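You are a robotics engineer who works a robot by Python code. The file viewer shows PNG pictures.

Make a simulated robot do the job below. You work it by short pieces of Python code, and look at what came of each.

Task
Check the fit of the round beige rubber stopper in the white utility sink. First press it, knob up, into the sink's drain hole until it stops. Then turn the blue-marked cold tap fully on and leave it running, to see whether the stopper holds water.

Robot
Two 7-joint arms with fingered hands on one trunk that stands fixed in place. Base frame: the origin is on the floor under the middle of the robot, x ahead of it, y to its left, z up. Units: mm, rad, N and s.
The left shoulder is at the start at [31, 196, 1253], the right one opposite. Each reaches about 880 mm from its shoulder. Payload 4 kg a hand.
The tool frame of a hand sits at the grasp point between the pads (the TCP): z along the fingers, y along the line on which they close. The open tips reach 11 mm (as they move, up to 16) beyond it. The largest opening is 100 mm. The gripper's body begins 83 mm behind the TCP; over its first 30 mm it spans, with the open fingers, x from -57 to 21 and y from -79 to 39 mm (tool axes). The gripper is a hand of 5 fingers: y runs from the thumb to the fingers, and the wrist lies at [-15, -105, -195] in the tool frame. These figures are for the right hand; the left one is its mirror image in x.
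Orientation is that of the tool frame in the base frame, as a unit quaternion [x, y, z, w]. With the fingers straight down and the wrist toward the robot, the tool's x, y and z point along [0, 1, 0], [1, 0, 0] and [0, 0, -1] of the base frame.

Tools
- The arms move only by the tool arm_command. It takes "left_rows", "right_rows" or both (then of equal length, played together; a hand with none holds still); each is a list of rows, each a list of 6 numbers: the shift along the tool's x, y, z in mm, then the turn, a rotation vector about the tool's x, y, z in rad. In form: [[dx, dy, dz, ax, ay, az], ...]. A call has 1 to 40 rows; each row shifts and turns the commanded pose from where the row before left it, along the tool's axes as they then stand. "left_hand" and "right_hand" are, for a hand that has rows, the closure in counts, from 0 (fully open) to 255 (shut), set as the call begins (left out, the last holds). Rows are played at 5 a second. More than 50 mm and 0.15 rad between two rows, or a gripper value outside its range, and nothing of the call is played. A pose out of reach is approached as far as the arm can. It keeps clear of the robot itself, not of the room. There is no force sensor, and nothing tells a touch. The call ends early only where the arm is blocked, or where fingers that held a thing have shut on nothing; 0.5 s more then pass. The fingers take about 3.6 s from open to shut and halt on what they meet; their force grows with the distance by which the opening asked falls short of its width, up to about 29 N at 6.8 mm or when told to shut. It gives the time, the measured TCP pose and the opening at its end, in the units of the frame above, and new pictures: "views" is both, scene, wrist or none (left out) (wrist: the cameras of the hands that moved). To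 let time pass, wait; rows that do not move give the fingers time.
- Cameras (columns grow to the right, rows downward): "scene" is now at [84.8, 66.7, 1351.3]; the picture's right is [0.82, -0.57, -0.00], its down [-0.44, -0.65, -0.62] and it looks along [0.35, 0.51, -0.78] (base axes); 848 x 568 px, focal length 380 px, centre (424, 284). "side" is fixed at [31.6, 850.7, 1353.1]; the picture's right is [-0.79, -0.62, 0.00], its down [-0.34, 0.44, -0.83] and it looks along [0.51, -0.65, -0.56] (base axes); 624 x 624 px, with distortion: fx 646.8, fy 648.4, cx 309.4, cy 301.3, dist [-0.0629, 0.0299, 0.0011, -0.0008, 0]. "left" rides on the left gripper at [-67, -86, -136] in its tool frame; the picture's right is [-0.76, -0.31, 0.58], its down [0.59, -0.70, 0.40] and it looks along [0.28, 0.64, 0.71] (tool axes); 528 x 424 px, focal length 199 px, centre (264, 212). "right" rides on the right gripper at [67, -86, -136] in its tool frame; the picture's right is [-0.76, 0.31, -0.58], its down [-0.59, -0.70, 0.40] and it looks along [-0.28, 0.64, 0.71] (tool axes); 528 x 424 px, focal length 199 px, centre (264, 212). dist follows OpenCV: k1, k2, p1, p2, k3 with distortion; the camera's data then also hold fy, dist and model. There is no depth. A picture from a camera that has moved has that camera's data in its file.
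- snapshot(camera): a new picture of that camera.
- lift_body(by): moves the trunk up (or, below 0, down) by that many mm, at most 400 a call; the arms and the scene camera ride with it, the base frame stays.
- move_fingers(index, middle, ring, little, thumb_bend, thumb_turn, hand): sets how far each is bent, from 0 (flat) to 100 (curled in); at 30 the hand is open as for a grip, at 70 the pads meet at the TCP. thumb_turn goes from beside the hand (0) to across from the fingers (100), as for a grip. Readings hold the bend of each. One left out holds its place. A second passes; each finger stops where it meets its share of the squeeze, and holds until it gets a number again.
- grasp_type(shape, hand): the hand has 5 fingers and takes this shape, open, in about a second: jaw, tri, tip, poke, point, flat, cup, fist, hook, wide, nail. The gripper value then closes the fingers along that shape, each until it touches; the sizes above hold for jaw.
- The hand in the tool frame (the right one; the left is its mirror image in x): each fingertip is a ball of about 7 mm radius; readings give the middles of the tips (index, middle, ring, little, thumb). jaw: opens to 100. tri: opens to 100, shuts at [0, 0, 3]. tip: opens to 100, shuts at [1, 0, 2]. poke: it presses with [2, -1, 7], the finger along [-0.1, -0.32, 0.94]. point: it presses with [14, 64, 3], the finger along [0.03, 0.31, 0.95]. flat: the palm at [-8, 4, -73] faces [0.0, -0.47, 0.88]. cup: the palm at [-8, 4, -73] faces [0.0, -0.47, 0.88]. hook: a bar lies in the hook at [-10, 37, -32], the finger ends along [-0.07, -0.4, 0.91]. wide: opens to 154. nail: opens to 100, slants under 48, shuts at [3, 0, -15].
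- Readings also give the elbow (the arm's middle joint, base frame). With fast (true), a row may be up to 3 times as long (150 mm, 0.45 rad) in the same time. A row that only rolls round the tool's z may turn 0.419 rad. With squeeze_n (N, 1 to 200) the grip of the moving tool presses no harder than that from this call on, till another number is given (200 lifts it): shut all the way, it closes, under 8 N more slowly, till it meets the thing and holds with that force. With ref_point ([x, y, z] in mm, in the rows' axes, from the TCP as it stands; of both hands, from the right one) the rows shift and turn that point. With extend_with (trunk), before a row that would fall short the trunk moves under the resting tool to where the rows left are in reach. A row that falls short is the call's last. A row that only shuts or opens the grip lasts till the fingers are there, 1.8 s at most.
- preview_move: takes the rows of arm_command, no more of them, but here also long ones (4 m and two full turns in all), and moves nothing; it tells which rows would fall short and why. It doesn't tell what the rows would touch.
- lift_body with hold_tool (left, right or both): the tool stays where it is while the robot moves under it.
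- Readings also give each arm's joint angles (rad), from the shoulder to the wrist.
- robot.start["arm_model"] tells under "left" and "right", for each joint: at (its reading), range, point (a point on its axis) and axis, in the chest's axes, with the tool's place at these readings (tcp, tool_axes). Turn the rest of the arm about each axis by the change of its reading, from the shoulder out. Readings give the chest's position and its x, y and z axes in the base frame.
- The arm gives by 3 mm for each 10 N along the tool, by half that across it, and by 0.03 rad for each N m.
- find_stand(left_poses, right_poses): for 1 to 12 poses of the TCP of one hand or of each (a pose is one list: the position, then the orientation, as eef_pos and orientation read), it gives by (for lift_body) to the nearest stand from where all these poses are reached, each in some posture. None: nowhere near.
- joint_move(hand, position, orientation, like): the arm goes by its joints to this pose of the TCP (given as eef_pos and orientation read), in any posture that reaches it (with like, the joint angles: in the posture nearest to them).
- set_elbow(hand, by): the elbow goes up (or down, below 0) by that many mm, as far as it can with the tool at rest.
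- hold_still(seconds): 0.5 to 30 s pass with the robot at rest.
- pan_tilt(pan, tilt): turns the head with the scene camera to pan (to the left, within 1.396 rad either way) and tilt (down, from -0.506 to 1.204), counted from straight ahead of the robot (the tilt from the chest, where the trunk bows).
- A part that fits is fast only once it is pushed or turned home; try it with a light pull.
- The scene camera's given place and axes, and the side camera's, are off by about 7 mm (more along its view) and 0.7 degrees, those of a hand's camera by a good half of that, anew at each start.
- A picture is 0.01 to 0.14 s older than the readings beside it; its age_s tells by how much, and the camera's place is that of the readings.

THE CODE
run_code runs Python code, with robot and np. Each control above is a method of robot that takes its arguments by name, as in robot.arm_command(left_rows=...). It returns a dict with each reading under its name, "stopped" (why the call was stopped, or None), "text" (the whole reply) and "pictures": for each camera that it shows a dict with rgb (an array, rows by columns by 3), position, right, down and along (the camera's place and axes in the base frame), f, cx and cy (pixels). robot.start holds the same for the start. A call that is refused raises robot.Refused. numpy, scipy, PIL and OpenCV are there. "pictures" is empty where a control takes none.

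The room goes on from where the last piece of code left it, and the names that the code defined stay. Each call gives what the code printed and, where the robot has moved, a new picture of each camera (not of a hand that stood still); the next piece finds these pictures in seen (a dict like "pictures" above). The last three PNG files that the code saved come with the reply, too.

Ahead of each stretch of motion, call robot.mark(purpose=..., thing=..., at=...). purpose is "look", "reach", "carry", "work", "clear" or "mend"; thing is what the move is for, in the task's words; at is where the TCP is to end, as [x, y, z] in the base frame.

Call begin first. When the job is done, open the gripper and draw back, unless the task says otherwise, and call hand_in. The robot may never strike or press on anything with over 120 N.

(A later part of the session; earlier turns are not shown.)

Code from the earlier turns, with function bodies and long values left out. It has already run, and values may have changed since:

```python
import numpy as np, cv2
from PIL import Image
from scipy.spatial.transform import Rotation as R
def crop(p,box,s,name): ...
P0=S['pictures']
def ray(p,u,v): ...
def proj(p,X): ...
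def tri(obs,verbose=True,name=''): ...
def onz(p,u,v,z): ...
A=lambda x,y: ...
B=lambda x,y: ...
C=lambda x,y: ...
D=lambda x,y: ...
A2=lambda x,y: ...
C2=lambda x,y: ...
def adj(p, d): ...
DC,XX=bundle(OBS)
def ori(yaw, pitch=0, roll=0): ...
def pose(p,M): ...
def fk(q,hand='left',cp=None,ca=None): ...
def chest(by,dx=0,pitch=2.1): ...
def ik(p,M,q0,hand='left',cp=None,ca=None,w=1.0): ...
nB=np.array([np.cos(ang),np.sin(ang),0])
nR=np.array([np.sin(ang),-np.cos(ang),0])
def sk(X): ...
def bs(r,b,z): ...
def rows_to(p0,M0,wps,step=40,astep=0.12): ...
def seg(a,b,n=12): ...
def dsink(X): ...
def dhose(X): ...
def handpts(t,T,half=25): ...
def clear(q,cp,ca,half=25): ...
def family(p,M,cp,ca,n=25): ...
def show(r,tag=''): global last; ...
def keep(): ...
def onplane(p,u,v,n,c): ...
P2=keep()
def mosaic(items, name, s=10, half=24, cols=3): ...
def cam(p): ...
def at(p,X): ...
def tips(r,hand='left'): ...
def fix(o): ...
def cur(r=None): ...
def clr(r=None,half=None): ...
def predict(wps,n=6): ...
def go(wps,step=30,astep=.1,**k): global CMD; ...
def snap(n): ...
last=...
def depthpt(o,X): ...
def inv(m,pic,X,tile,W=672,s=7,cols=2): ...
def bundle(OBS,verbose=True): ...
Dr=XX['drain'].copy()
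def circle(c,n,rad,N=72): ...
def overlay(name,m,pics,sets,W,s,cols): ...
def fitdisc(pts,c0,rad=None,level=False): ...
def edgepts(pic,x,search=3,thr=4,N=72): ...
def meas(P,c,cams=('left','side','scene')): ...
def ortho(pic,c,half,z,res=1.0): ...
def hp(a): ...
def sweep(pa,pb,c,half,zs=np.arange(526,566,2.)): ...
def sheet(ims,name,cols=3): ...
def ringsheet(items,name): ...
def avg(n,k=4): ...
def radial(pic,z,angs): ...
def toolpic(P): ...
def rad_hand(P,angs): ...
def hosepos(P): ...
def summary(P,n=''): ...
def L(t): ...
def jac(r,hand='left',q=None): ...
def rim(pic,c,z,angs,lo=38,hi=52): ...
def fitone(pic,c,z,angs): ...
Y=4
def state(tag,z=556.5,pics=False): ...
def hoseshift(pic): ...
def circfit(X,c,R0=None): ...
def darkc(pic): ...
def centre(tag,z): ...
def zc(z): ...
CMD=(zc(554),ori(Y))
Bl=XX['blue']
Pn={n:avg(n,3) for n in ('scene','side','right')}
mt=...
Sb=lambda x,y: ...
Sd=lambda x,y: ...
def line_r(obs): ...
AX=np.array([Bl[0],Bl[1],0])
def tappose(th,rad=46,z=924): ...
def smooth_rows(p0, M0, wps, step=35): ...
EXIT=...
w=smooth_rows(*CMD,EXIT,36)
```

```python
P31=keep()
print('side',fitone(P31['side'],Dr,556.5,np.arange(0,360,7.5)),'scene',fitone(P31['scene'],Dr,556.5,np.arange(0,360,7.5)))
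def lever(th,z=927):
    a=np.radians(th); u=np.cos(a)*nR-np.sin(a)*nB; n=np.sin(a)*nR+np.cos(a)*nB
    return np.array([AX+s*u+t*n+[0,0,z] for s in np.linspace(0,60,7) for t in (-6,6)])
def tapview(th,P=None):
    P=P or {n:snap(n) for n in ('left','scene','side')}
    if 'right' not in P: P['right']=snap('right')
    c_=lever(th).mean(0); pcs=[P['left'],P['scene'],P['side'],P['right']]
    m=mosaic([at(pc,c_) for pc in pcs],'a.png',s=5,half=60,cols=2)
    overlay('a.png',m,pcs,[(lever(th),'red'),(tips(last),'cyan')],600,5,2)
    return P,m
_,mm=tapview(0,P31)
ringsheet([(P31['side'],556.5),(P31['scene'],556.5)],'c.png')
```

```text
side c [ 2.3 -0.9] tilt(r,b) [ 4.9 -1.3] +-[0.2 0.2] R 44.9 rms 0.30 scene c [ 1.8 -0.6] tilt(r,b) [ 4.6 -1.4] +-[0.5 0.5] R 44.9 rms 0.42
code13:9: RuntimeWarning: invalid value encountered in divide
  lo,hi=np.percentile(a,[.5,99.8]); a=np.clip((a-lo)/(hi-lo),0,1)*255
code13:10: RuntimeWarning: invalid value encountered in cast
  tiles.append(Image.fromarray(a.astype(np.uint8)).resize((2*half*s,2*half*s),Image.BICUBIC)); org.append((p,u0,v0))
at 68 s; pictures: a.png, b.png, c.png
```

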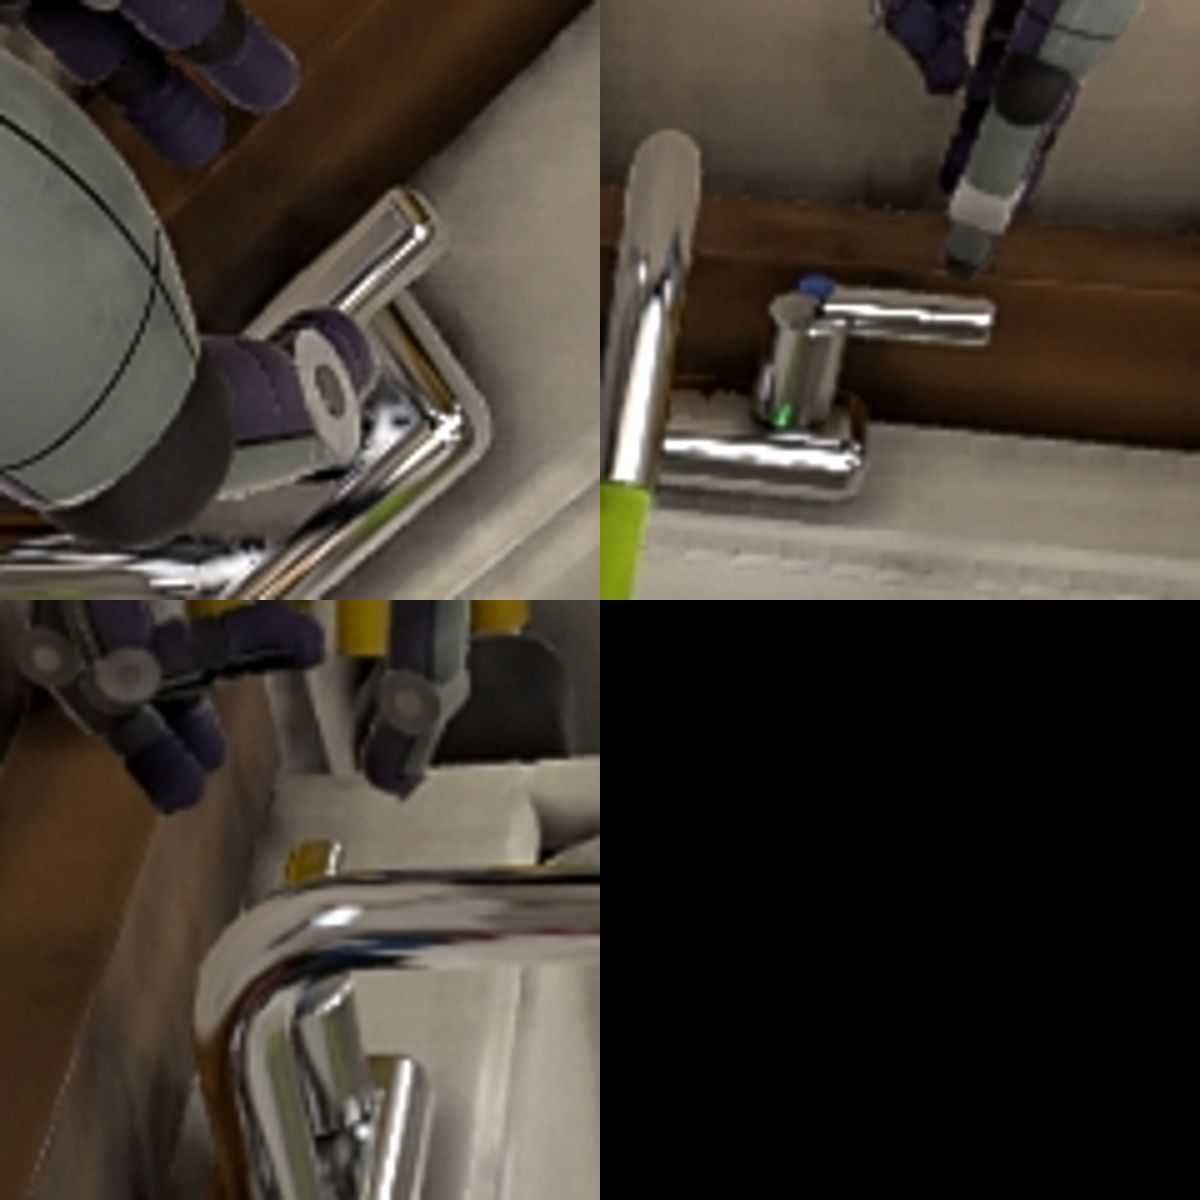

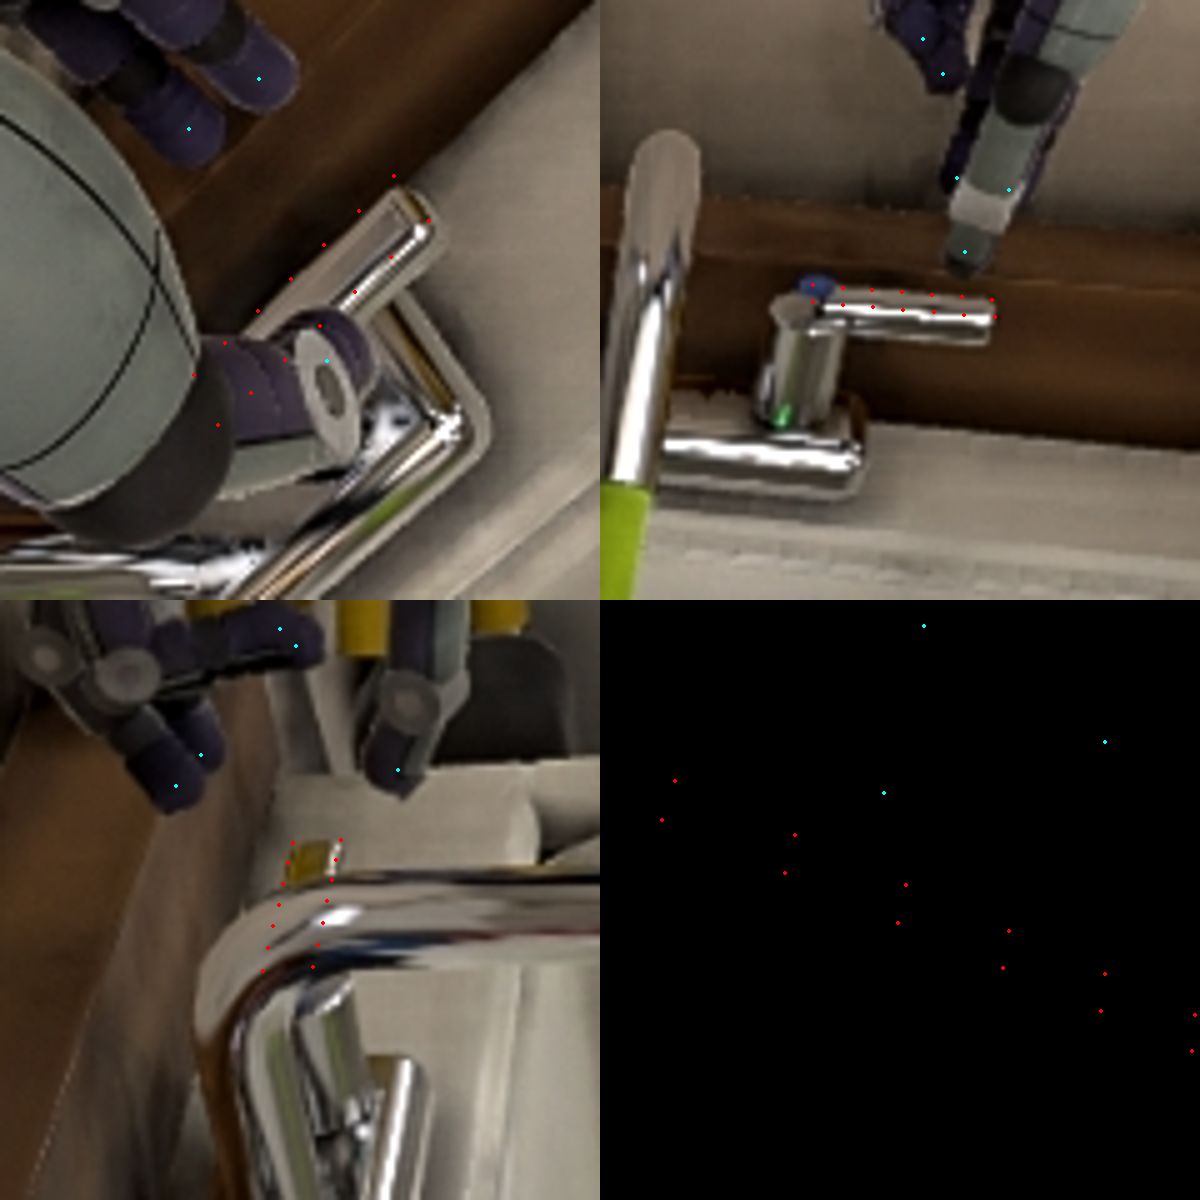

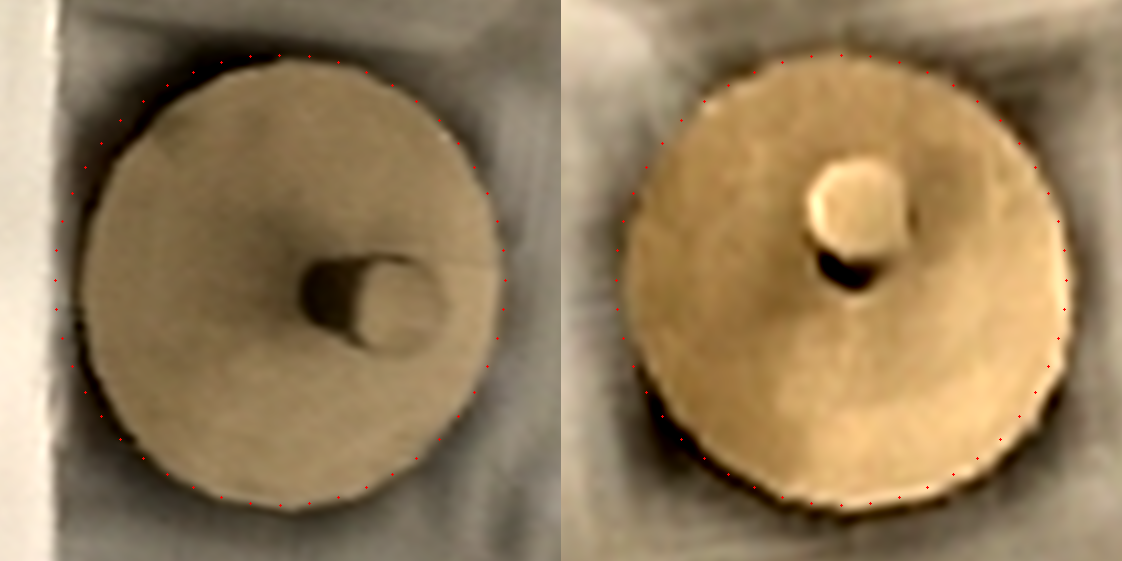

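```python
def pullpose(th,gap=0,rad=41,z=924.0):
    a=np.radians(th); u=np.cos(a)*nR-np.sin(a)*nB; n=np.sin(a)*nR+np.cos(a)*nB
    M=R.from_rotvec(nB*np.radians(4+12*th/90)).as_matrix()@ori(36-0.42*th)
    mid=AX+(rad+4*min(th,45)/45)*u+(13+gap)*n+[0,0,z]
    return mid-M@np.array([8.8,26,3.5]),M
predict([pullpose(t) for t in (0,45,75,90,97)])
r=go([(pullpose(0,7)[0]+[0,0,14],pullpose(0)[1]),pullpose(0,4)],step=14)
robot.mark(purpose='work',thing='blue-marked cold tap',at=pullpose(90)[0].round(0).tolist())
r=go([pullpose(0),pullpose(4),pullpose(8)],step=6)
def tapview(th):
    P={n:snap(n) for n in ('left','scene','side')}
    c_=lever(th).mean(0); pcs=[P['left'],P['scene'],P['side']]
    m=mosaic([at(pc,c_) for pc in pcs],'b.png',s=5,half=50,cols=3)
    overlay('b.png',m,pcs,[(lever(th),'red'),(tips(last),'cyan')],500,5,3)
    return P,m
_=tapview(8)
```

```text
pred [ 1.82  1.01 -1.86  1.38  1.08 -1.17  1.13] 0.0 [-1.750e+02 -1.000e+00  1.164e+03] {'cam': (177, 150), 'fing': (53, 50), 'knuck': (131, 68), 'thumb': (50, 77), 'base': (154, 72), 'wrist': (174, 85), 'fore': (221, 112), 'upper': (219, 251)}
pred [ 1.86  1.09 -1.87  1.52  1.16 -1.14  0.8 ] 0.0 [-202.   -6. 1167.] {'cam': (190, 134), 'fing': (53, 53), 'knuck': (128, 71), 'thumb': (56, 60), 'base': (161, 71), 'wrist': (184, 83), 'fore': (233, 118), 'upper': (219, 272)}
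pred [ 1.88  1.15 -1.87  1.56  1.26 -1.13  0.52] 0.0 [-224.  -11. 1167.] {'cam': (207, 117), 'fing': (53, 43), 'knuck': (125, 64), 'thumb': (65, 34), 'base': (166, 63), 'wrist': (190, 78), 'fore': (240, 119), 'upper': (219, 289)}
pred [ 1.89  1.18 -1.86  1.56  1.33 -1.13  0.36] 0.0 [-233.  -14. 1166.] {'cam': (211, 108), 'fing': (53, 36), 'knuck': (124, 59), 'thumb': (67, 19), 'base': (168, 59), 'wrist': (192, 76), 'fore': (242, 120), 'upper': (219, 296)}
pred [ 1.89  1.19 -1.86  1.55  1.36 -1.14  0.28] 0.0 [-237.  -15. 1166.] {'cam': (212, 104), 'fing': (53, 32), 'knuck': (124, 56), 'thumb': (68, 13), 'base': (169, 57), 'wrist': (193, 75), 'fore': (243, 120), 'upper': (219, 299)}
 t 68.9 stop None pos [646.7 452.2 925. ] sk [118. 261. 925.] yaw 36.1 z [-0.05   0.043 -0.998] w 38.3
   q [1.81, 1.004, -1.847, 1.365, 1.082, -1.166, 1.115] elbow [-175.   -3. 1161.] chest [28.7, 0.0, 1141.3] [0.9956, 0.0, -0.0941] R [538.8, 63.1, 1007.3]
   bend [55.0, 55.0, 94.0, 96.0, 55.0, 100.0] tips [[-8.6, 25.6, 3.4], [8.8, 26.3, 3.4], [24.0, -16.0, -40.8], [32.9, -16.2, -48.9], [0.1, -27.1, 3.3]]
   err [ 0.   0.8 -2.2] [-0.32 -0.    0.11]
   clr {'cam': (175, 149), 'fing': (52, 51), 'knuck': (130, 69), 'thumb': (49, 77), 'base': (153, 71), 'wrist': (173, 83), 'fore': (219, 110), 'upper': (219, 249)}
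 t 69.9 stop None pos [641.2 444.8 925.8] sk [119. 252. 926.] yaw 33.0 z [-0.06   0.057 -0.997] w 39.6
   q [1.813, 1.019, -1.843, 1.405, 1.079, -1.166, 1.079] elbow [-1.810e+02  1.000e+00  1.163e+03] chest [28.9, 0.1, 1141.3] [0.9955, 0.0, -0.0943] R [538.9, 63.2, 1007.2]
   bend [54.0, 55.0, 94.0, 96.0, 55.0, 100.0] tips [[-8.3, 26.6, 3.3], [8.8, 26.3, 3.4], [24.0, -16.0, -40.8], [32.9, -16.2, -48.9], [0.1, -27.1, 3.3]]
   err [ 1.2  1.1 -1.4] [-0.23 -0.21  0.33]
   clr {'cam': (178, 148), 'fing': (52, 52), 'knuck': (130, 70), 'thumb': (49, 77), 'base': (154, 72), 'wrist': (174, 84), 'fore': (221, 111), 'upper': (219, 252)}
at 71 s; pictures: scene, left, side, b.png
```

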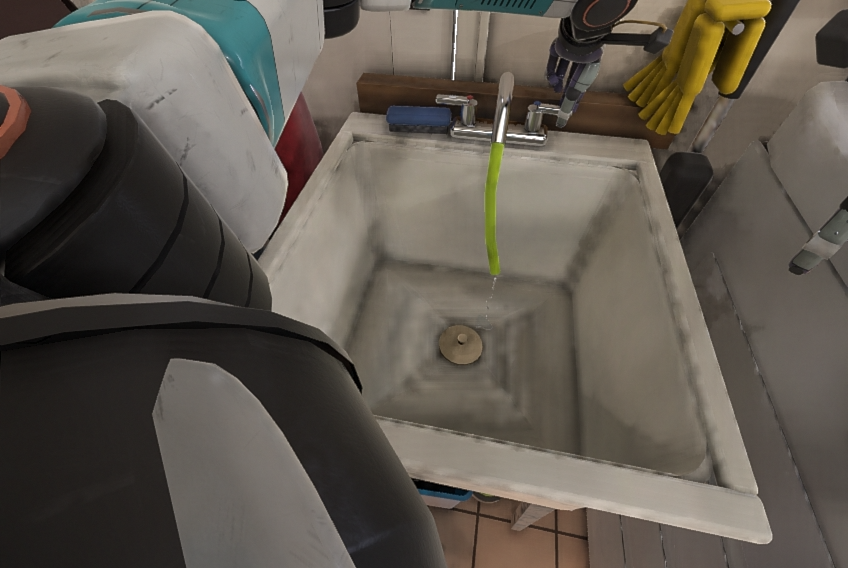

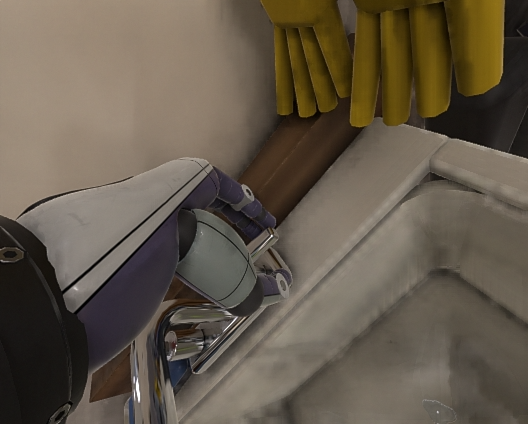

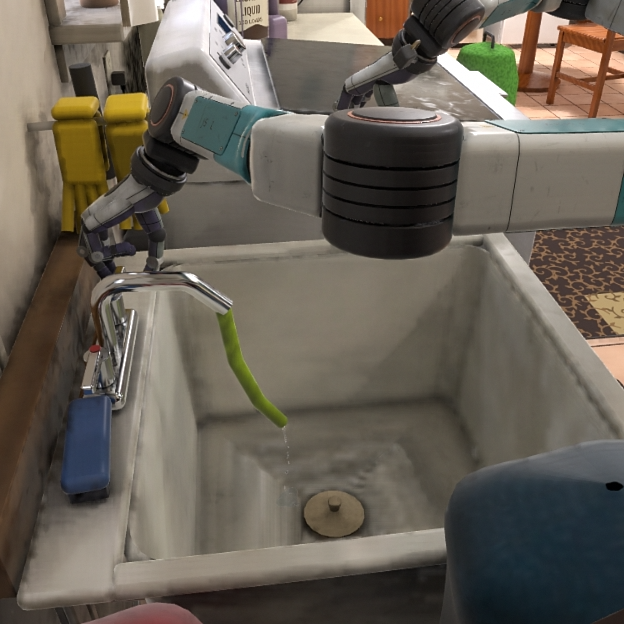

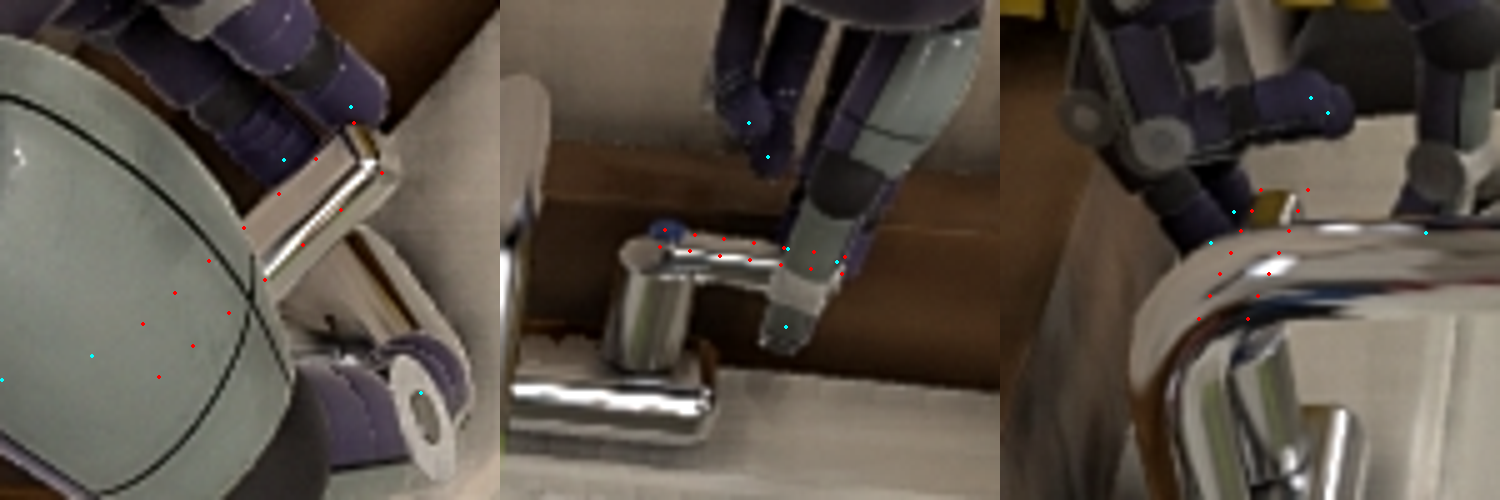

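```python
r=go([pullpose(t) for t in (15,24,33,42,51,60)],step=15)
_=tapview(58)
```

```text
t 76.1 stop None pos [599.9 430.  929.1] sk [100. 212. 929.] yaw 11.3 z [-0.146  0.142 -0.979] w 36.8
   q [1.881, 1.121, -1.881, 1.548, 1.21, -1.122, 0.67] elbow [-215.   -6. 1168.] chest [27.9, -0.0, 1140.0] [0.9955, 0.0, -0.0949] R [538.9, 63.3, 1007.5]
   bend [55.0, 55.0, 94.0, 96.0, 54.0, 100.0] tips [[-7.6, 25.8, 4.0], [7.8, 25.7, 4.3], [24.0, -16.0, -40.8], [32.9, -16.2, -48.9], [0.1, -27.1, 3.3]]
   err [0.6 0.4 0.1] [-0.24 -0.12 -0.02]
   clr {'cam': (200, 125), 'fing': (53, 48), 'knuck': (126, 67), 'thumb': (60, 48), 'base': (163, 66), 'wrist': (187, 79), 'fore': (236, 118), 'upper': (218, 282)}
at 76 s; pictures: scene, left, side, b.png
```

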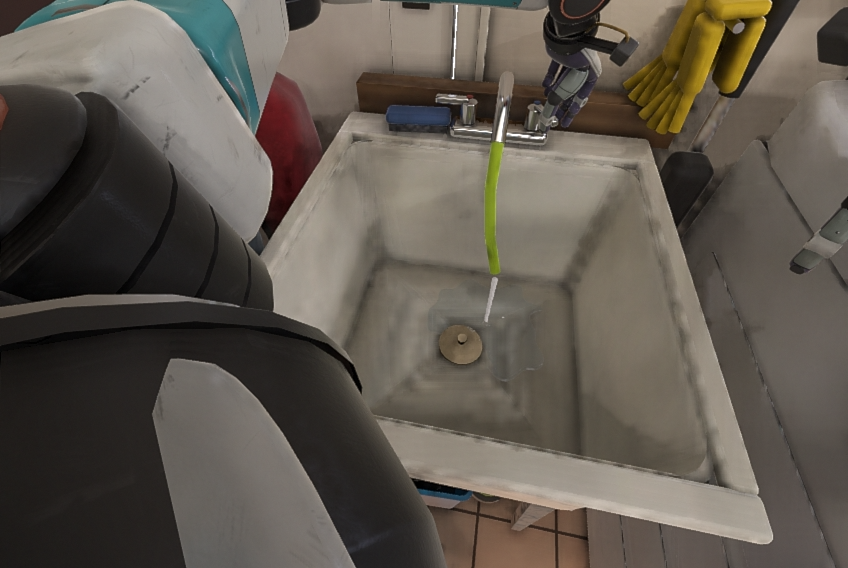

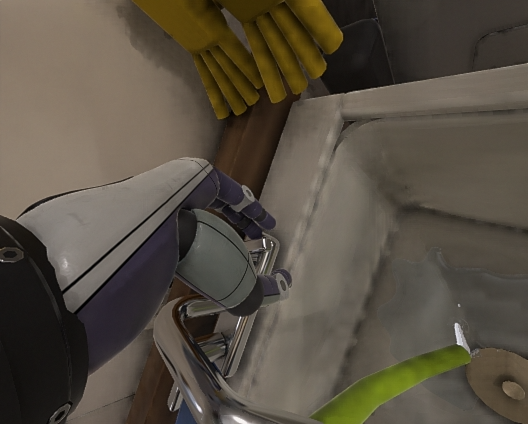

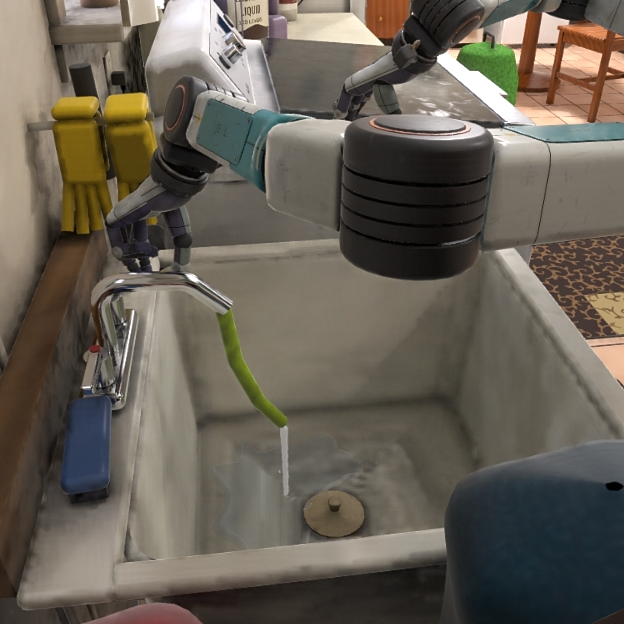

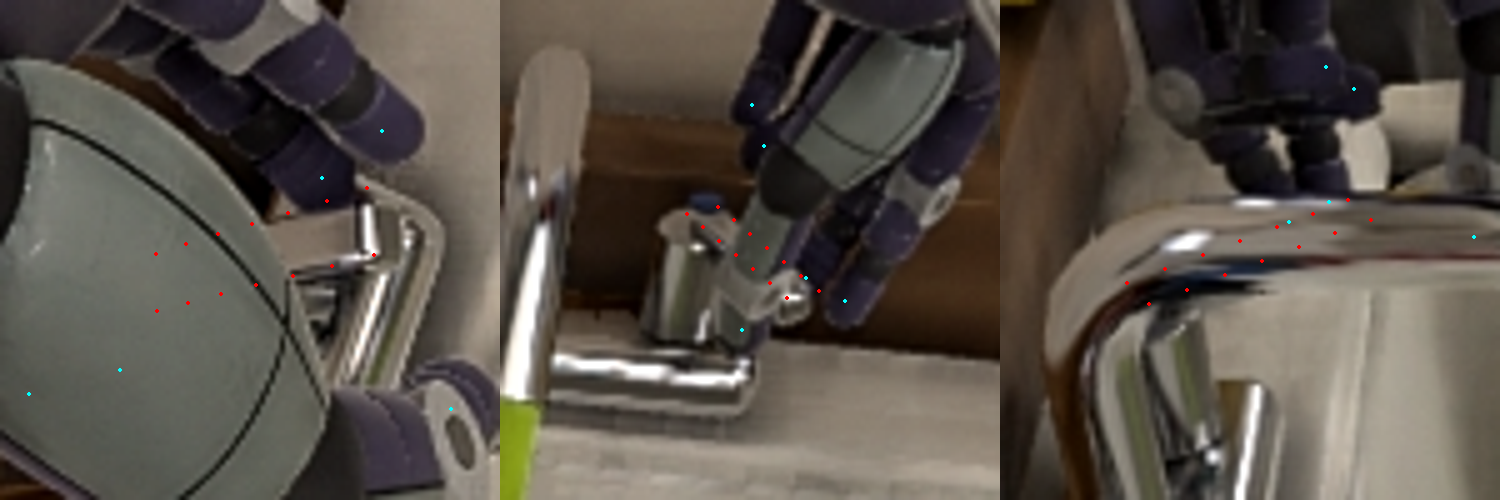

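```python
r=go([pullpose(t,0,39,922.5) for t in (68,76,83,89,94)],step=15)
Pt,mm=tapview(90)
```

```text
t 77.9 stop None pos [576.1 441.4 930. ] sk [ 75. 204. 930.] yaw -2.7 z [-0.19   0.194 -0.962] w 38.6
   q [1.887, 1.183, -1.857, 1.55, 1.351, -1.121, 0.305] elbow [-232.  -13. 1163.] chest [28.9, -0.2, 1140.5] [0.9954, -0.0002, -0.0953] R [538.7, 62.0, 1007.3]
   bend [55.0, 51.0, 94.0, 96.0, 54.0, 100.0] tips [[-7.6, 25.8, 4.0], [8.0, 31.3, 5.0], [24.0, -16.0, -40.8], [32.9, -16.2, -48.9], [0.1, -27.1, 3.3]]
   err [ 3.9 -2.6  0.2] [-0.39 -0.72 -0.32]
   clr {'cam': (211, 106), 'fing': (53, 38), 'knuck': (124, 61), 'thumb': (66, 19), 'base': (168, 59), 'wrist': (192, 76), 'fore': (242, 119), 'upper': (219, 296)}
at 78 s; pictures: scene, left, side, b.png
```

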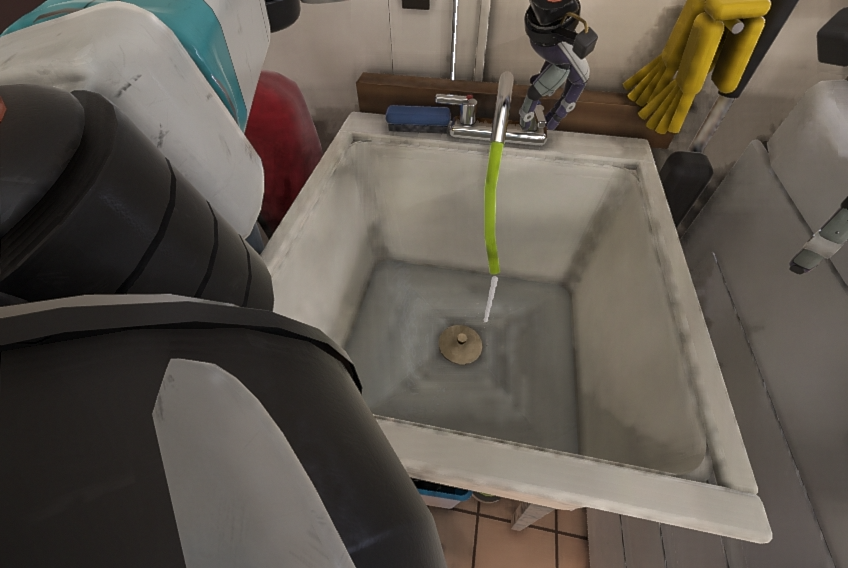

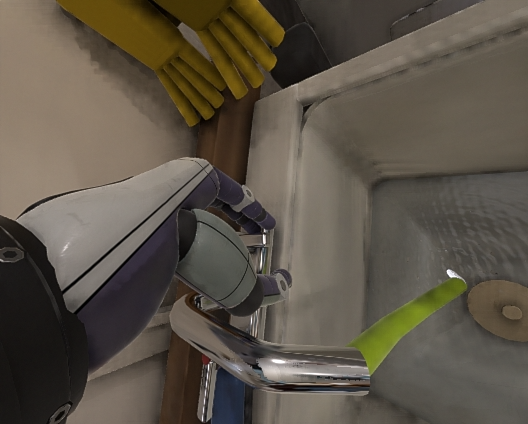

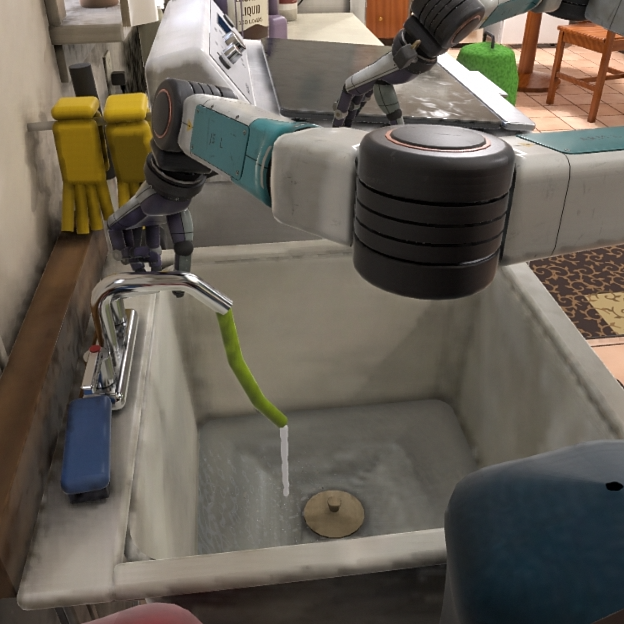

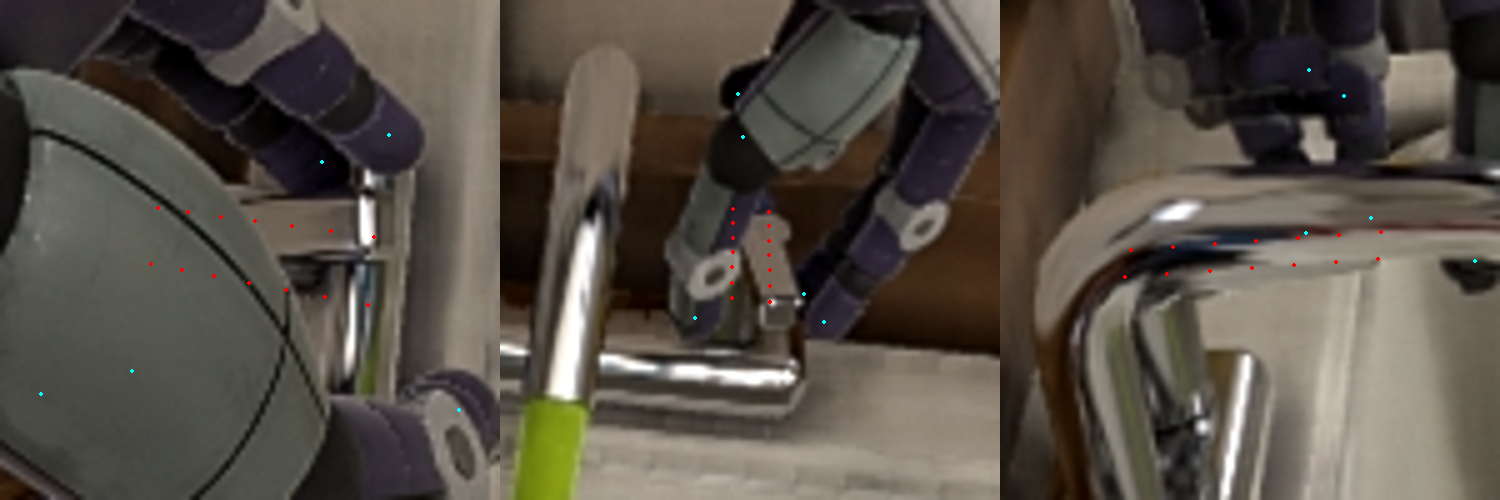

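```python
pE=bs(150,90,1040)
robot.mark(purpose='clear',thing='blue-marked cold tap',at=pE.round(0).tolist())
p1,M1=pullpose(80,3,39,923)
r=go([(p1,M1),(p1+[0,0,24]+4*nR,M1)],step=14)
w=smooth_rows(*CMD,[(p1+[0,0,60]+20*nR-25*nB,M1),(pE,ori(15))],35)
r=go(w,step=45,astep=.14,left_hand=0)
P40,mm=tapview(80)
print('side',fitone(P40['side'],Dr,556.5,np.arange(0,360,7.5)),'scene',fitone(P40['scene'],Dr,556.5,np.arange(0,360,7.5)))
```

```text
t 79.2 stop None pos [587.6 433.1 952. ] sk [ 89. 206. 952.] yaw 3.5 z [-0.182  0.171 -0.968] w 35.9
   q [1.904, 1.145, -1.829, 1.538, 1.309, -1.178, 0.443] elbow [-225.  -11. 1174.] chest [29.4, -0.5, 1140.0] [0.9955, 0.0001, -0.0948] R [539.1, 62.4, 1007.1]
   bend [55.0, 56.0, 94.0, 96.0, 55.0, 100.0] tips [[-7.6, 25.8, 4.0], [9.0, 24.4, 4.1], [24.0, -16.0, -40.8], [32.9, -16.2, -48.9], [0.1, -27.1, 3.3]]
   err [-0.6  0.6 -1.3] [-0.32  0.05  0.25]
   clr {'cam': (227, 131), 'fing': (75, 45), 'knuck': (147, 79), 'thumb': (84, 38), 'base': (188, 83), 'wrist': (212, 100), 'fore': (261, 140), 'upper': (218, 289)}
 t 81.1 stop None pos [ 549.5  308.1 1039.1] sk [ 149.   90. 1039.] yaw 15.1 z [-0.004 -0.002 -1.   ] w 99.4
   q [2.033, 1.164, -1.749, 1.96, 1.204, -1.351, 1.093] elbow [-235.  -17. 1198.] chest [28.7, 0.0, 1145.3] [0.9958, 0.0, -0.0921] R [539.3, 62.4, 1006.8]
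   bend [30.0, 30.0, 94.0, 96.0, 28.0, 98.0] tips [[-7.7, 55.9, 0.5], [8.2, 56.7, 4.2], [24.0, -16.0, -40.8], [32.9, -16.2, -48.9], [0.3, -58.6, 3.3]]
   err [-0.6  0.3 -0.9] [-0.11  0.23  0.11]
   clr {'cam': (295, 276), 'fing': (178, 133), 'knuck': (253, 165), 'thumb': (202, 151), 'base': (293, 196), 'wrist': (313, 215), 'fore': (288, 243), 'upper': (223, 315)}
side c [ 2.3 -0.9] tilt(r,b) [2.2 0.5] +-[0.2 0.2] R 45.0 rms 0.22 scene c [ 1.7 -0.8] tilt(r,b) [2.  0.2] +-[0.5 0.6] R 45.0 rms 0.43
at 81 s; pictures: scene, left, side, b.png
```

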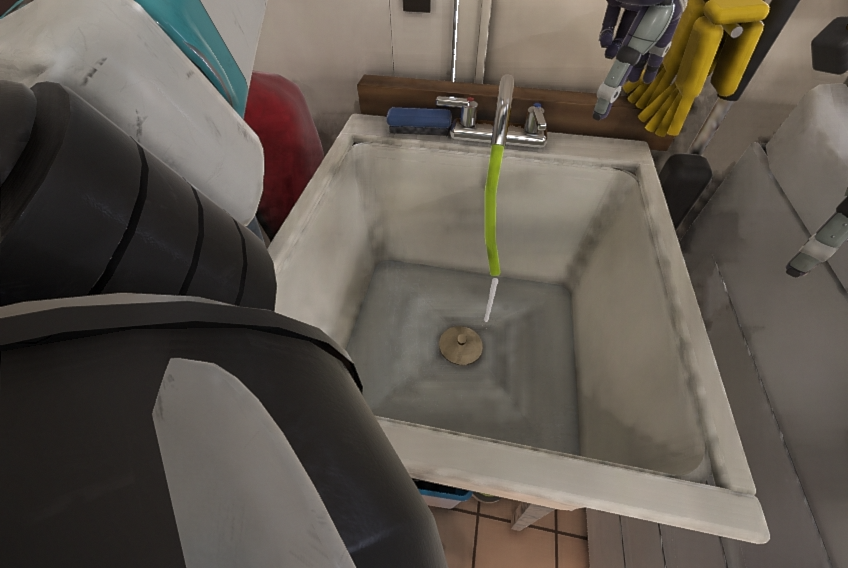

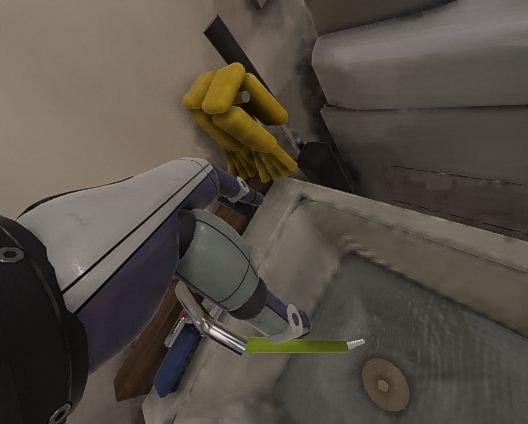

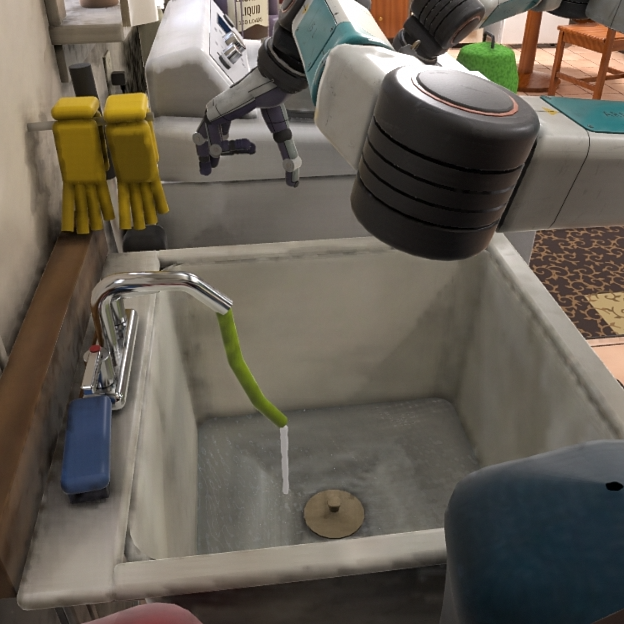

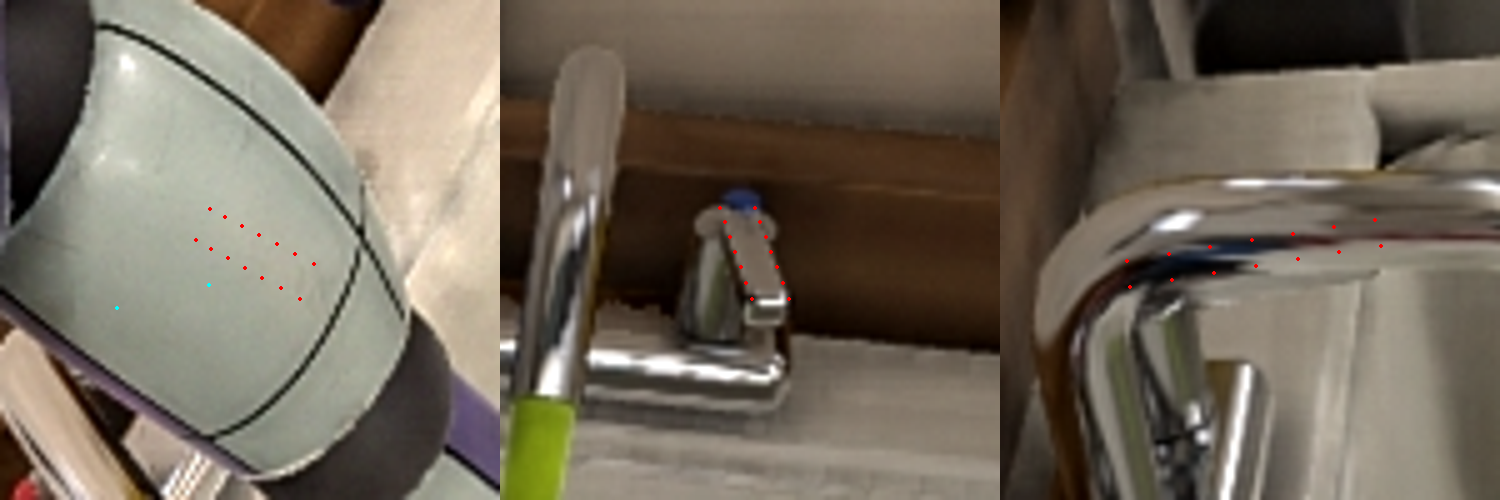

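```python
r=robot.hold_still(seconds=2); print(r['clock'])
P41={n:snap(n) for n in ('side','scene')}
print('side',fitone(P41['side'],Dr,556.5,np.arange(0,360,7.5)),'scene',fitone(P41['scene'],Dr,556.5,np.arange(0,360,7.5)))
im=Image.new('RGB',(1200,1260))
for i,P in enumerate((P40,P41)):
    im.paste(Image.fromarray(np.asarray(P['side']['rgb']).astype(np.uint8)).crop((185,390,485,548)).resize((1200,632),Image.BICUBIC),(0,630*i))
im.save('a.png')
```

```text
83.1
side c [ 2.1 -0.9] tilt(r,b) [1.4 0.7] +-[0.2 0.2] R 44.8 rms 0.27 scene c [ 1.6 -0.3] tilt(r,b) [1.6 0.5] +-[0.4 0.4] R 45.2 rms 0.37
at 84 s; pictures: scene, side, a.png
```

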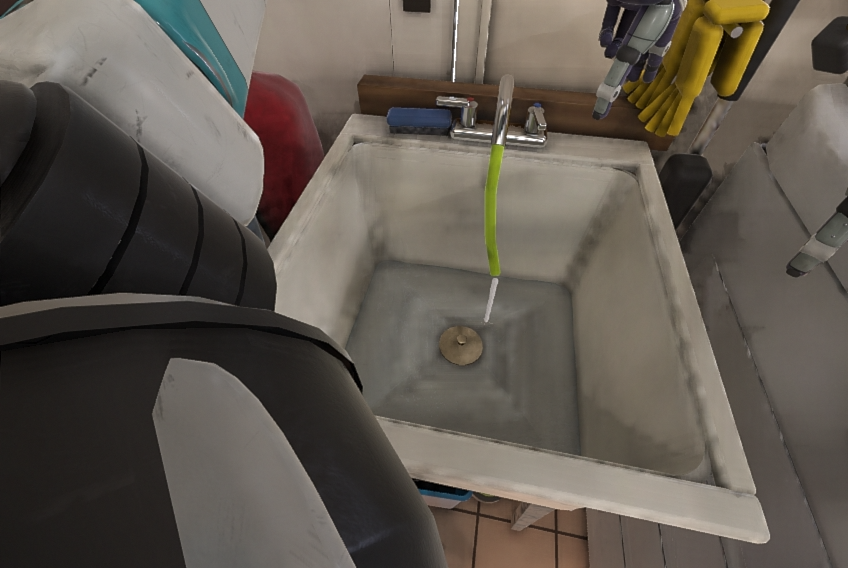

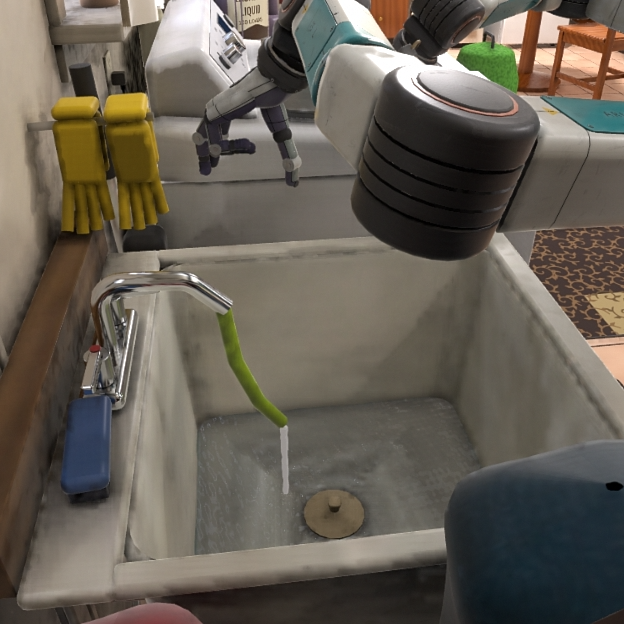

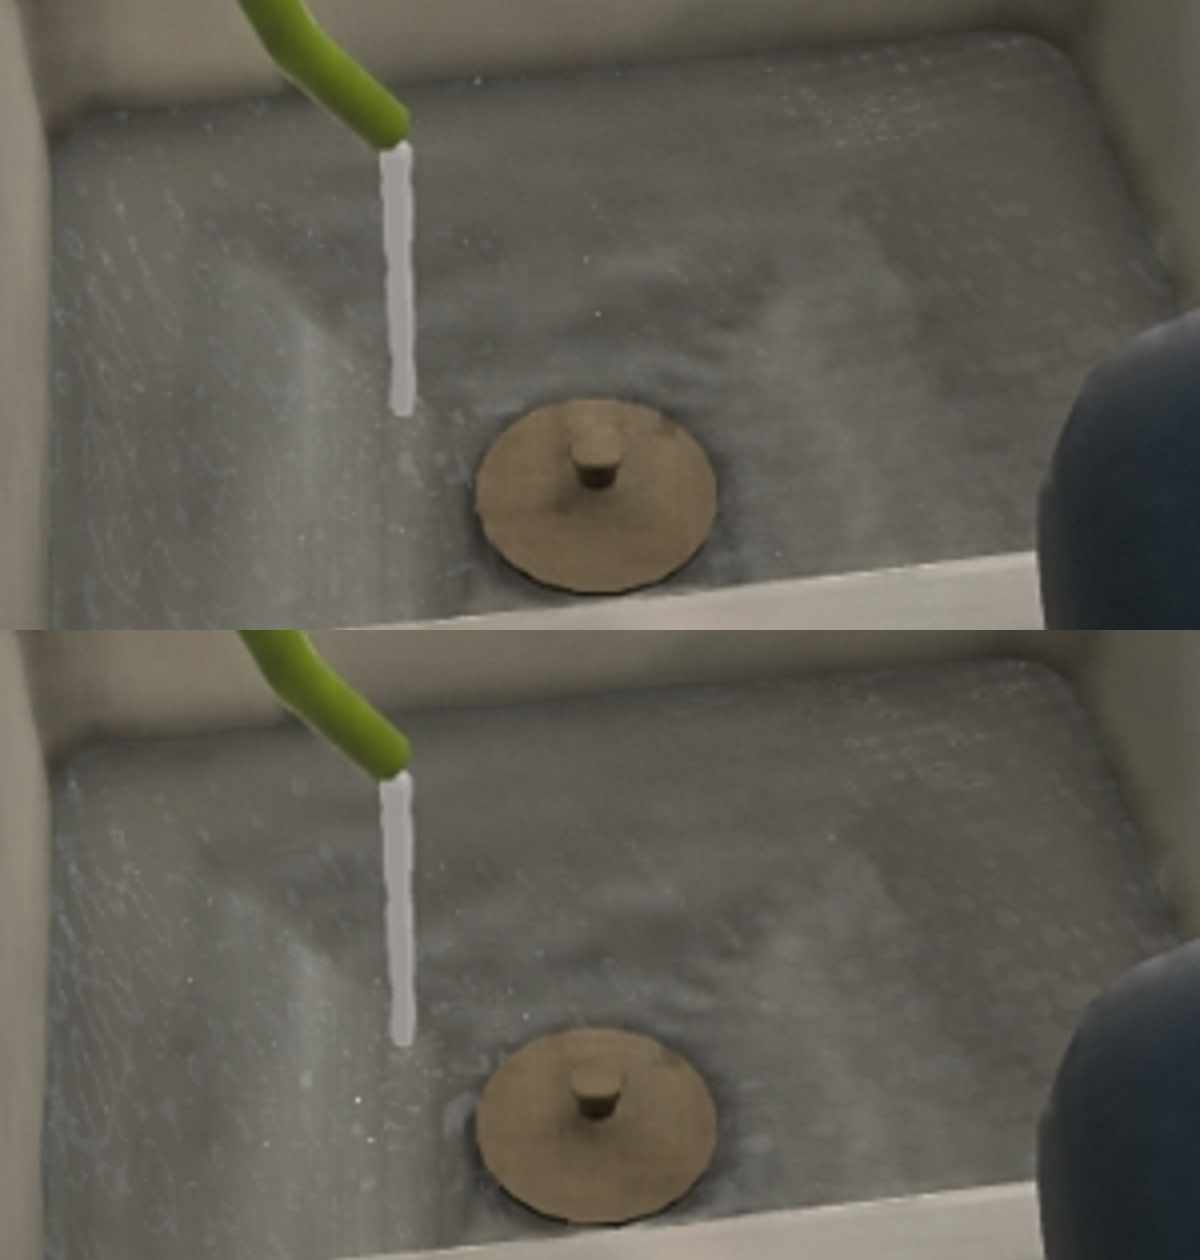

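Request:
hand_in()

```text
Handed in.
```

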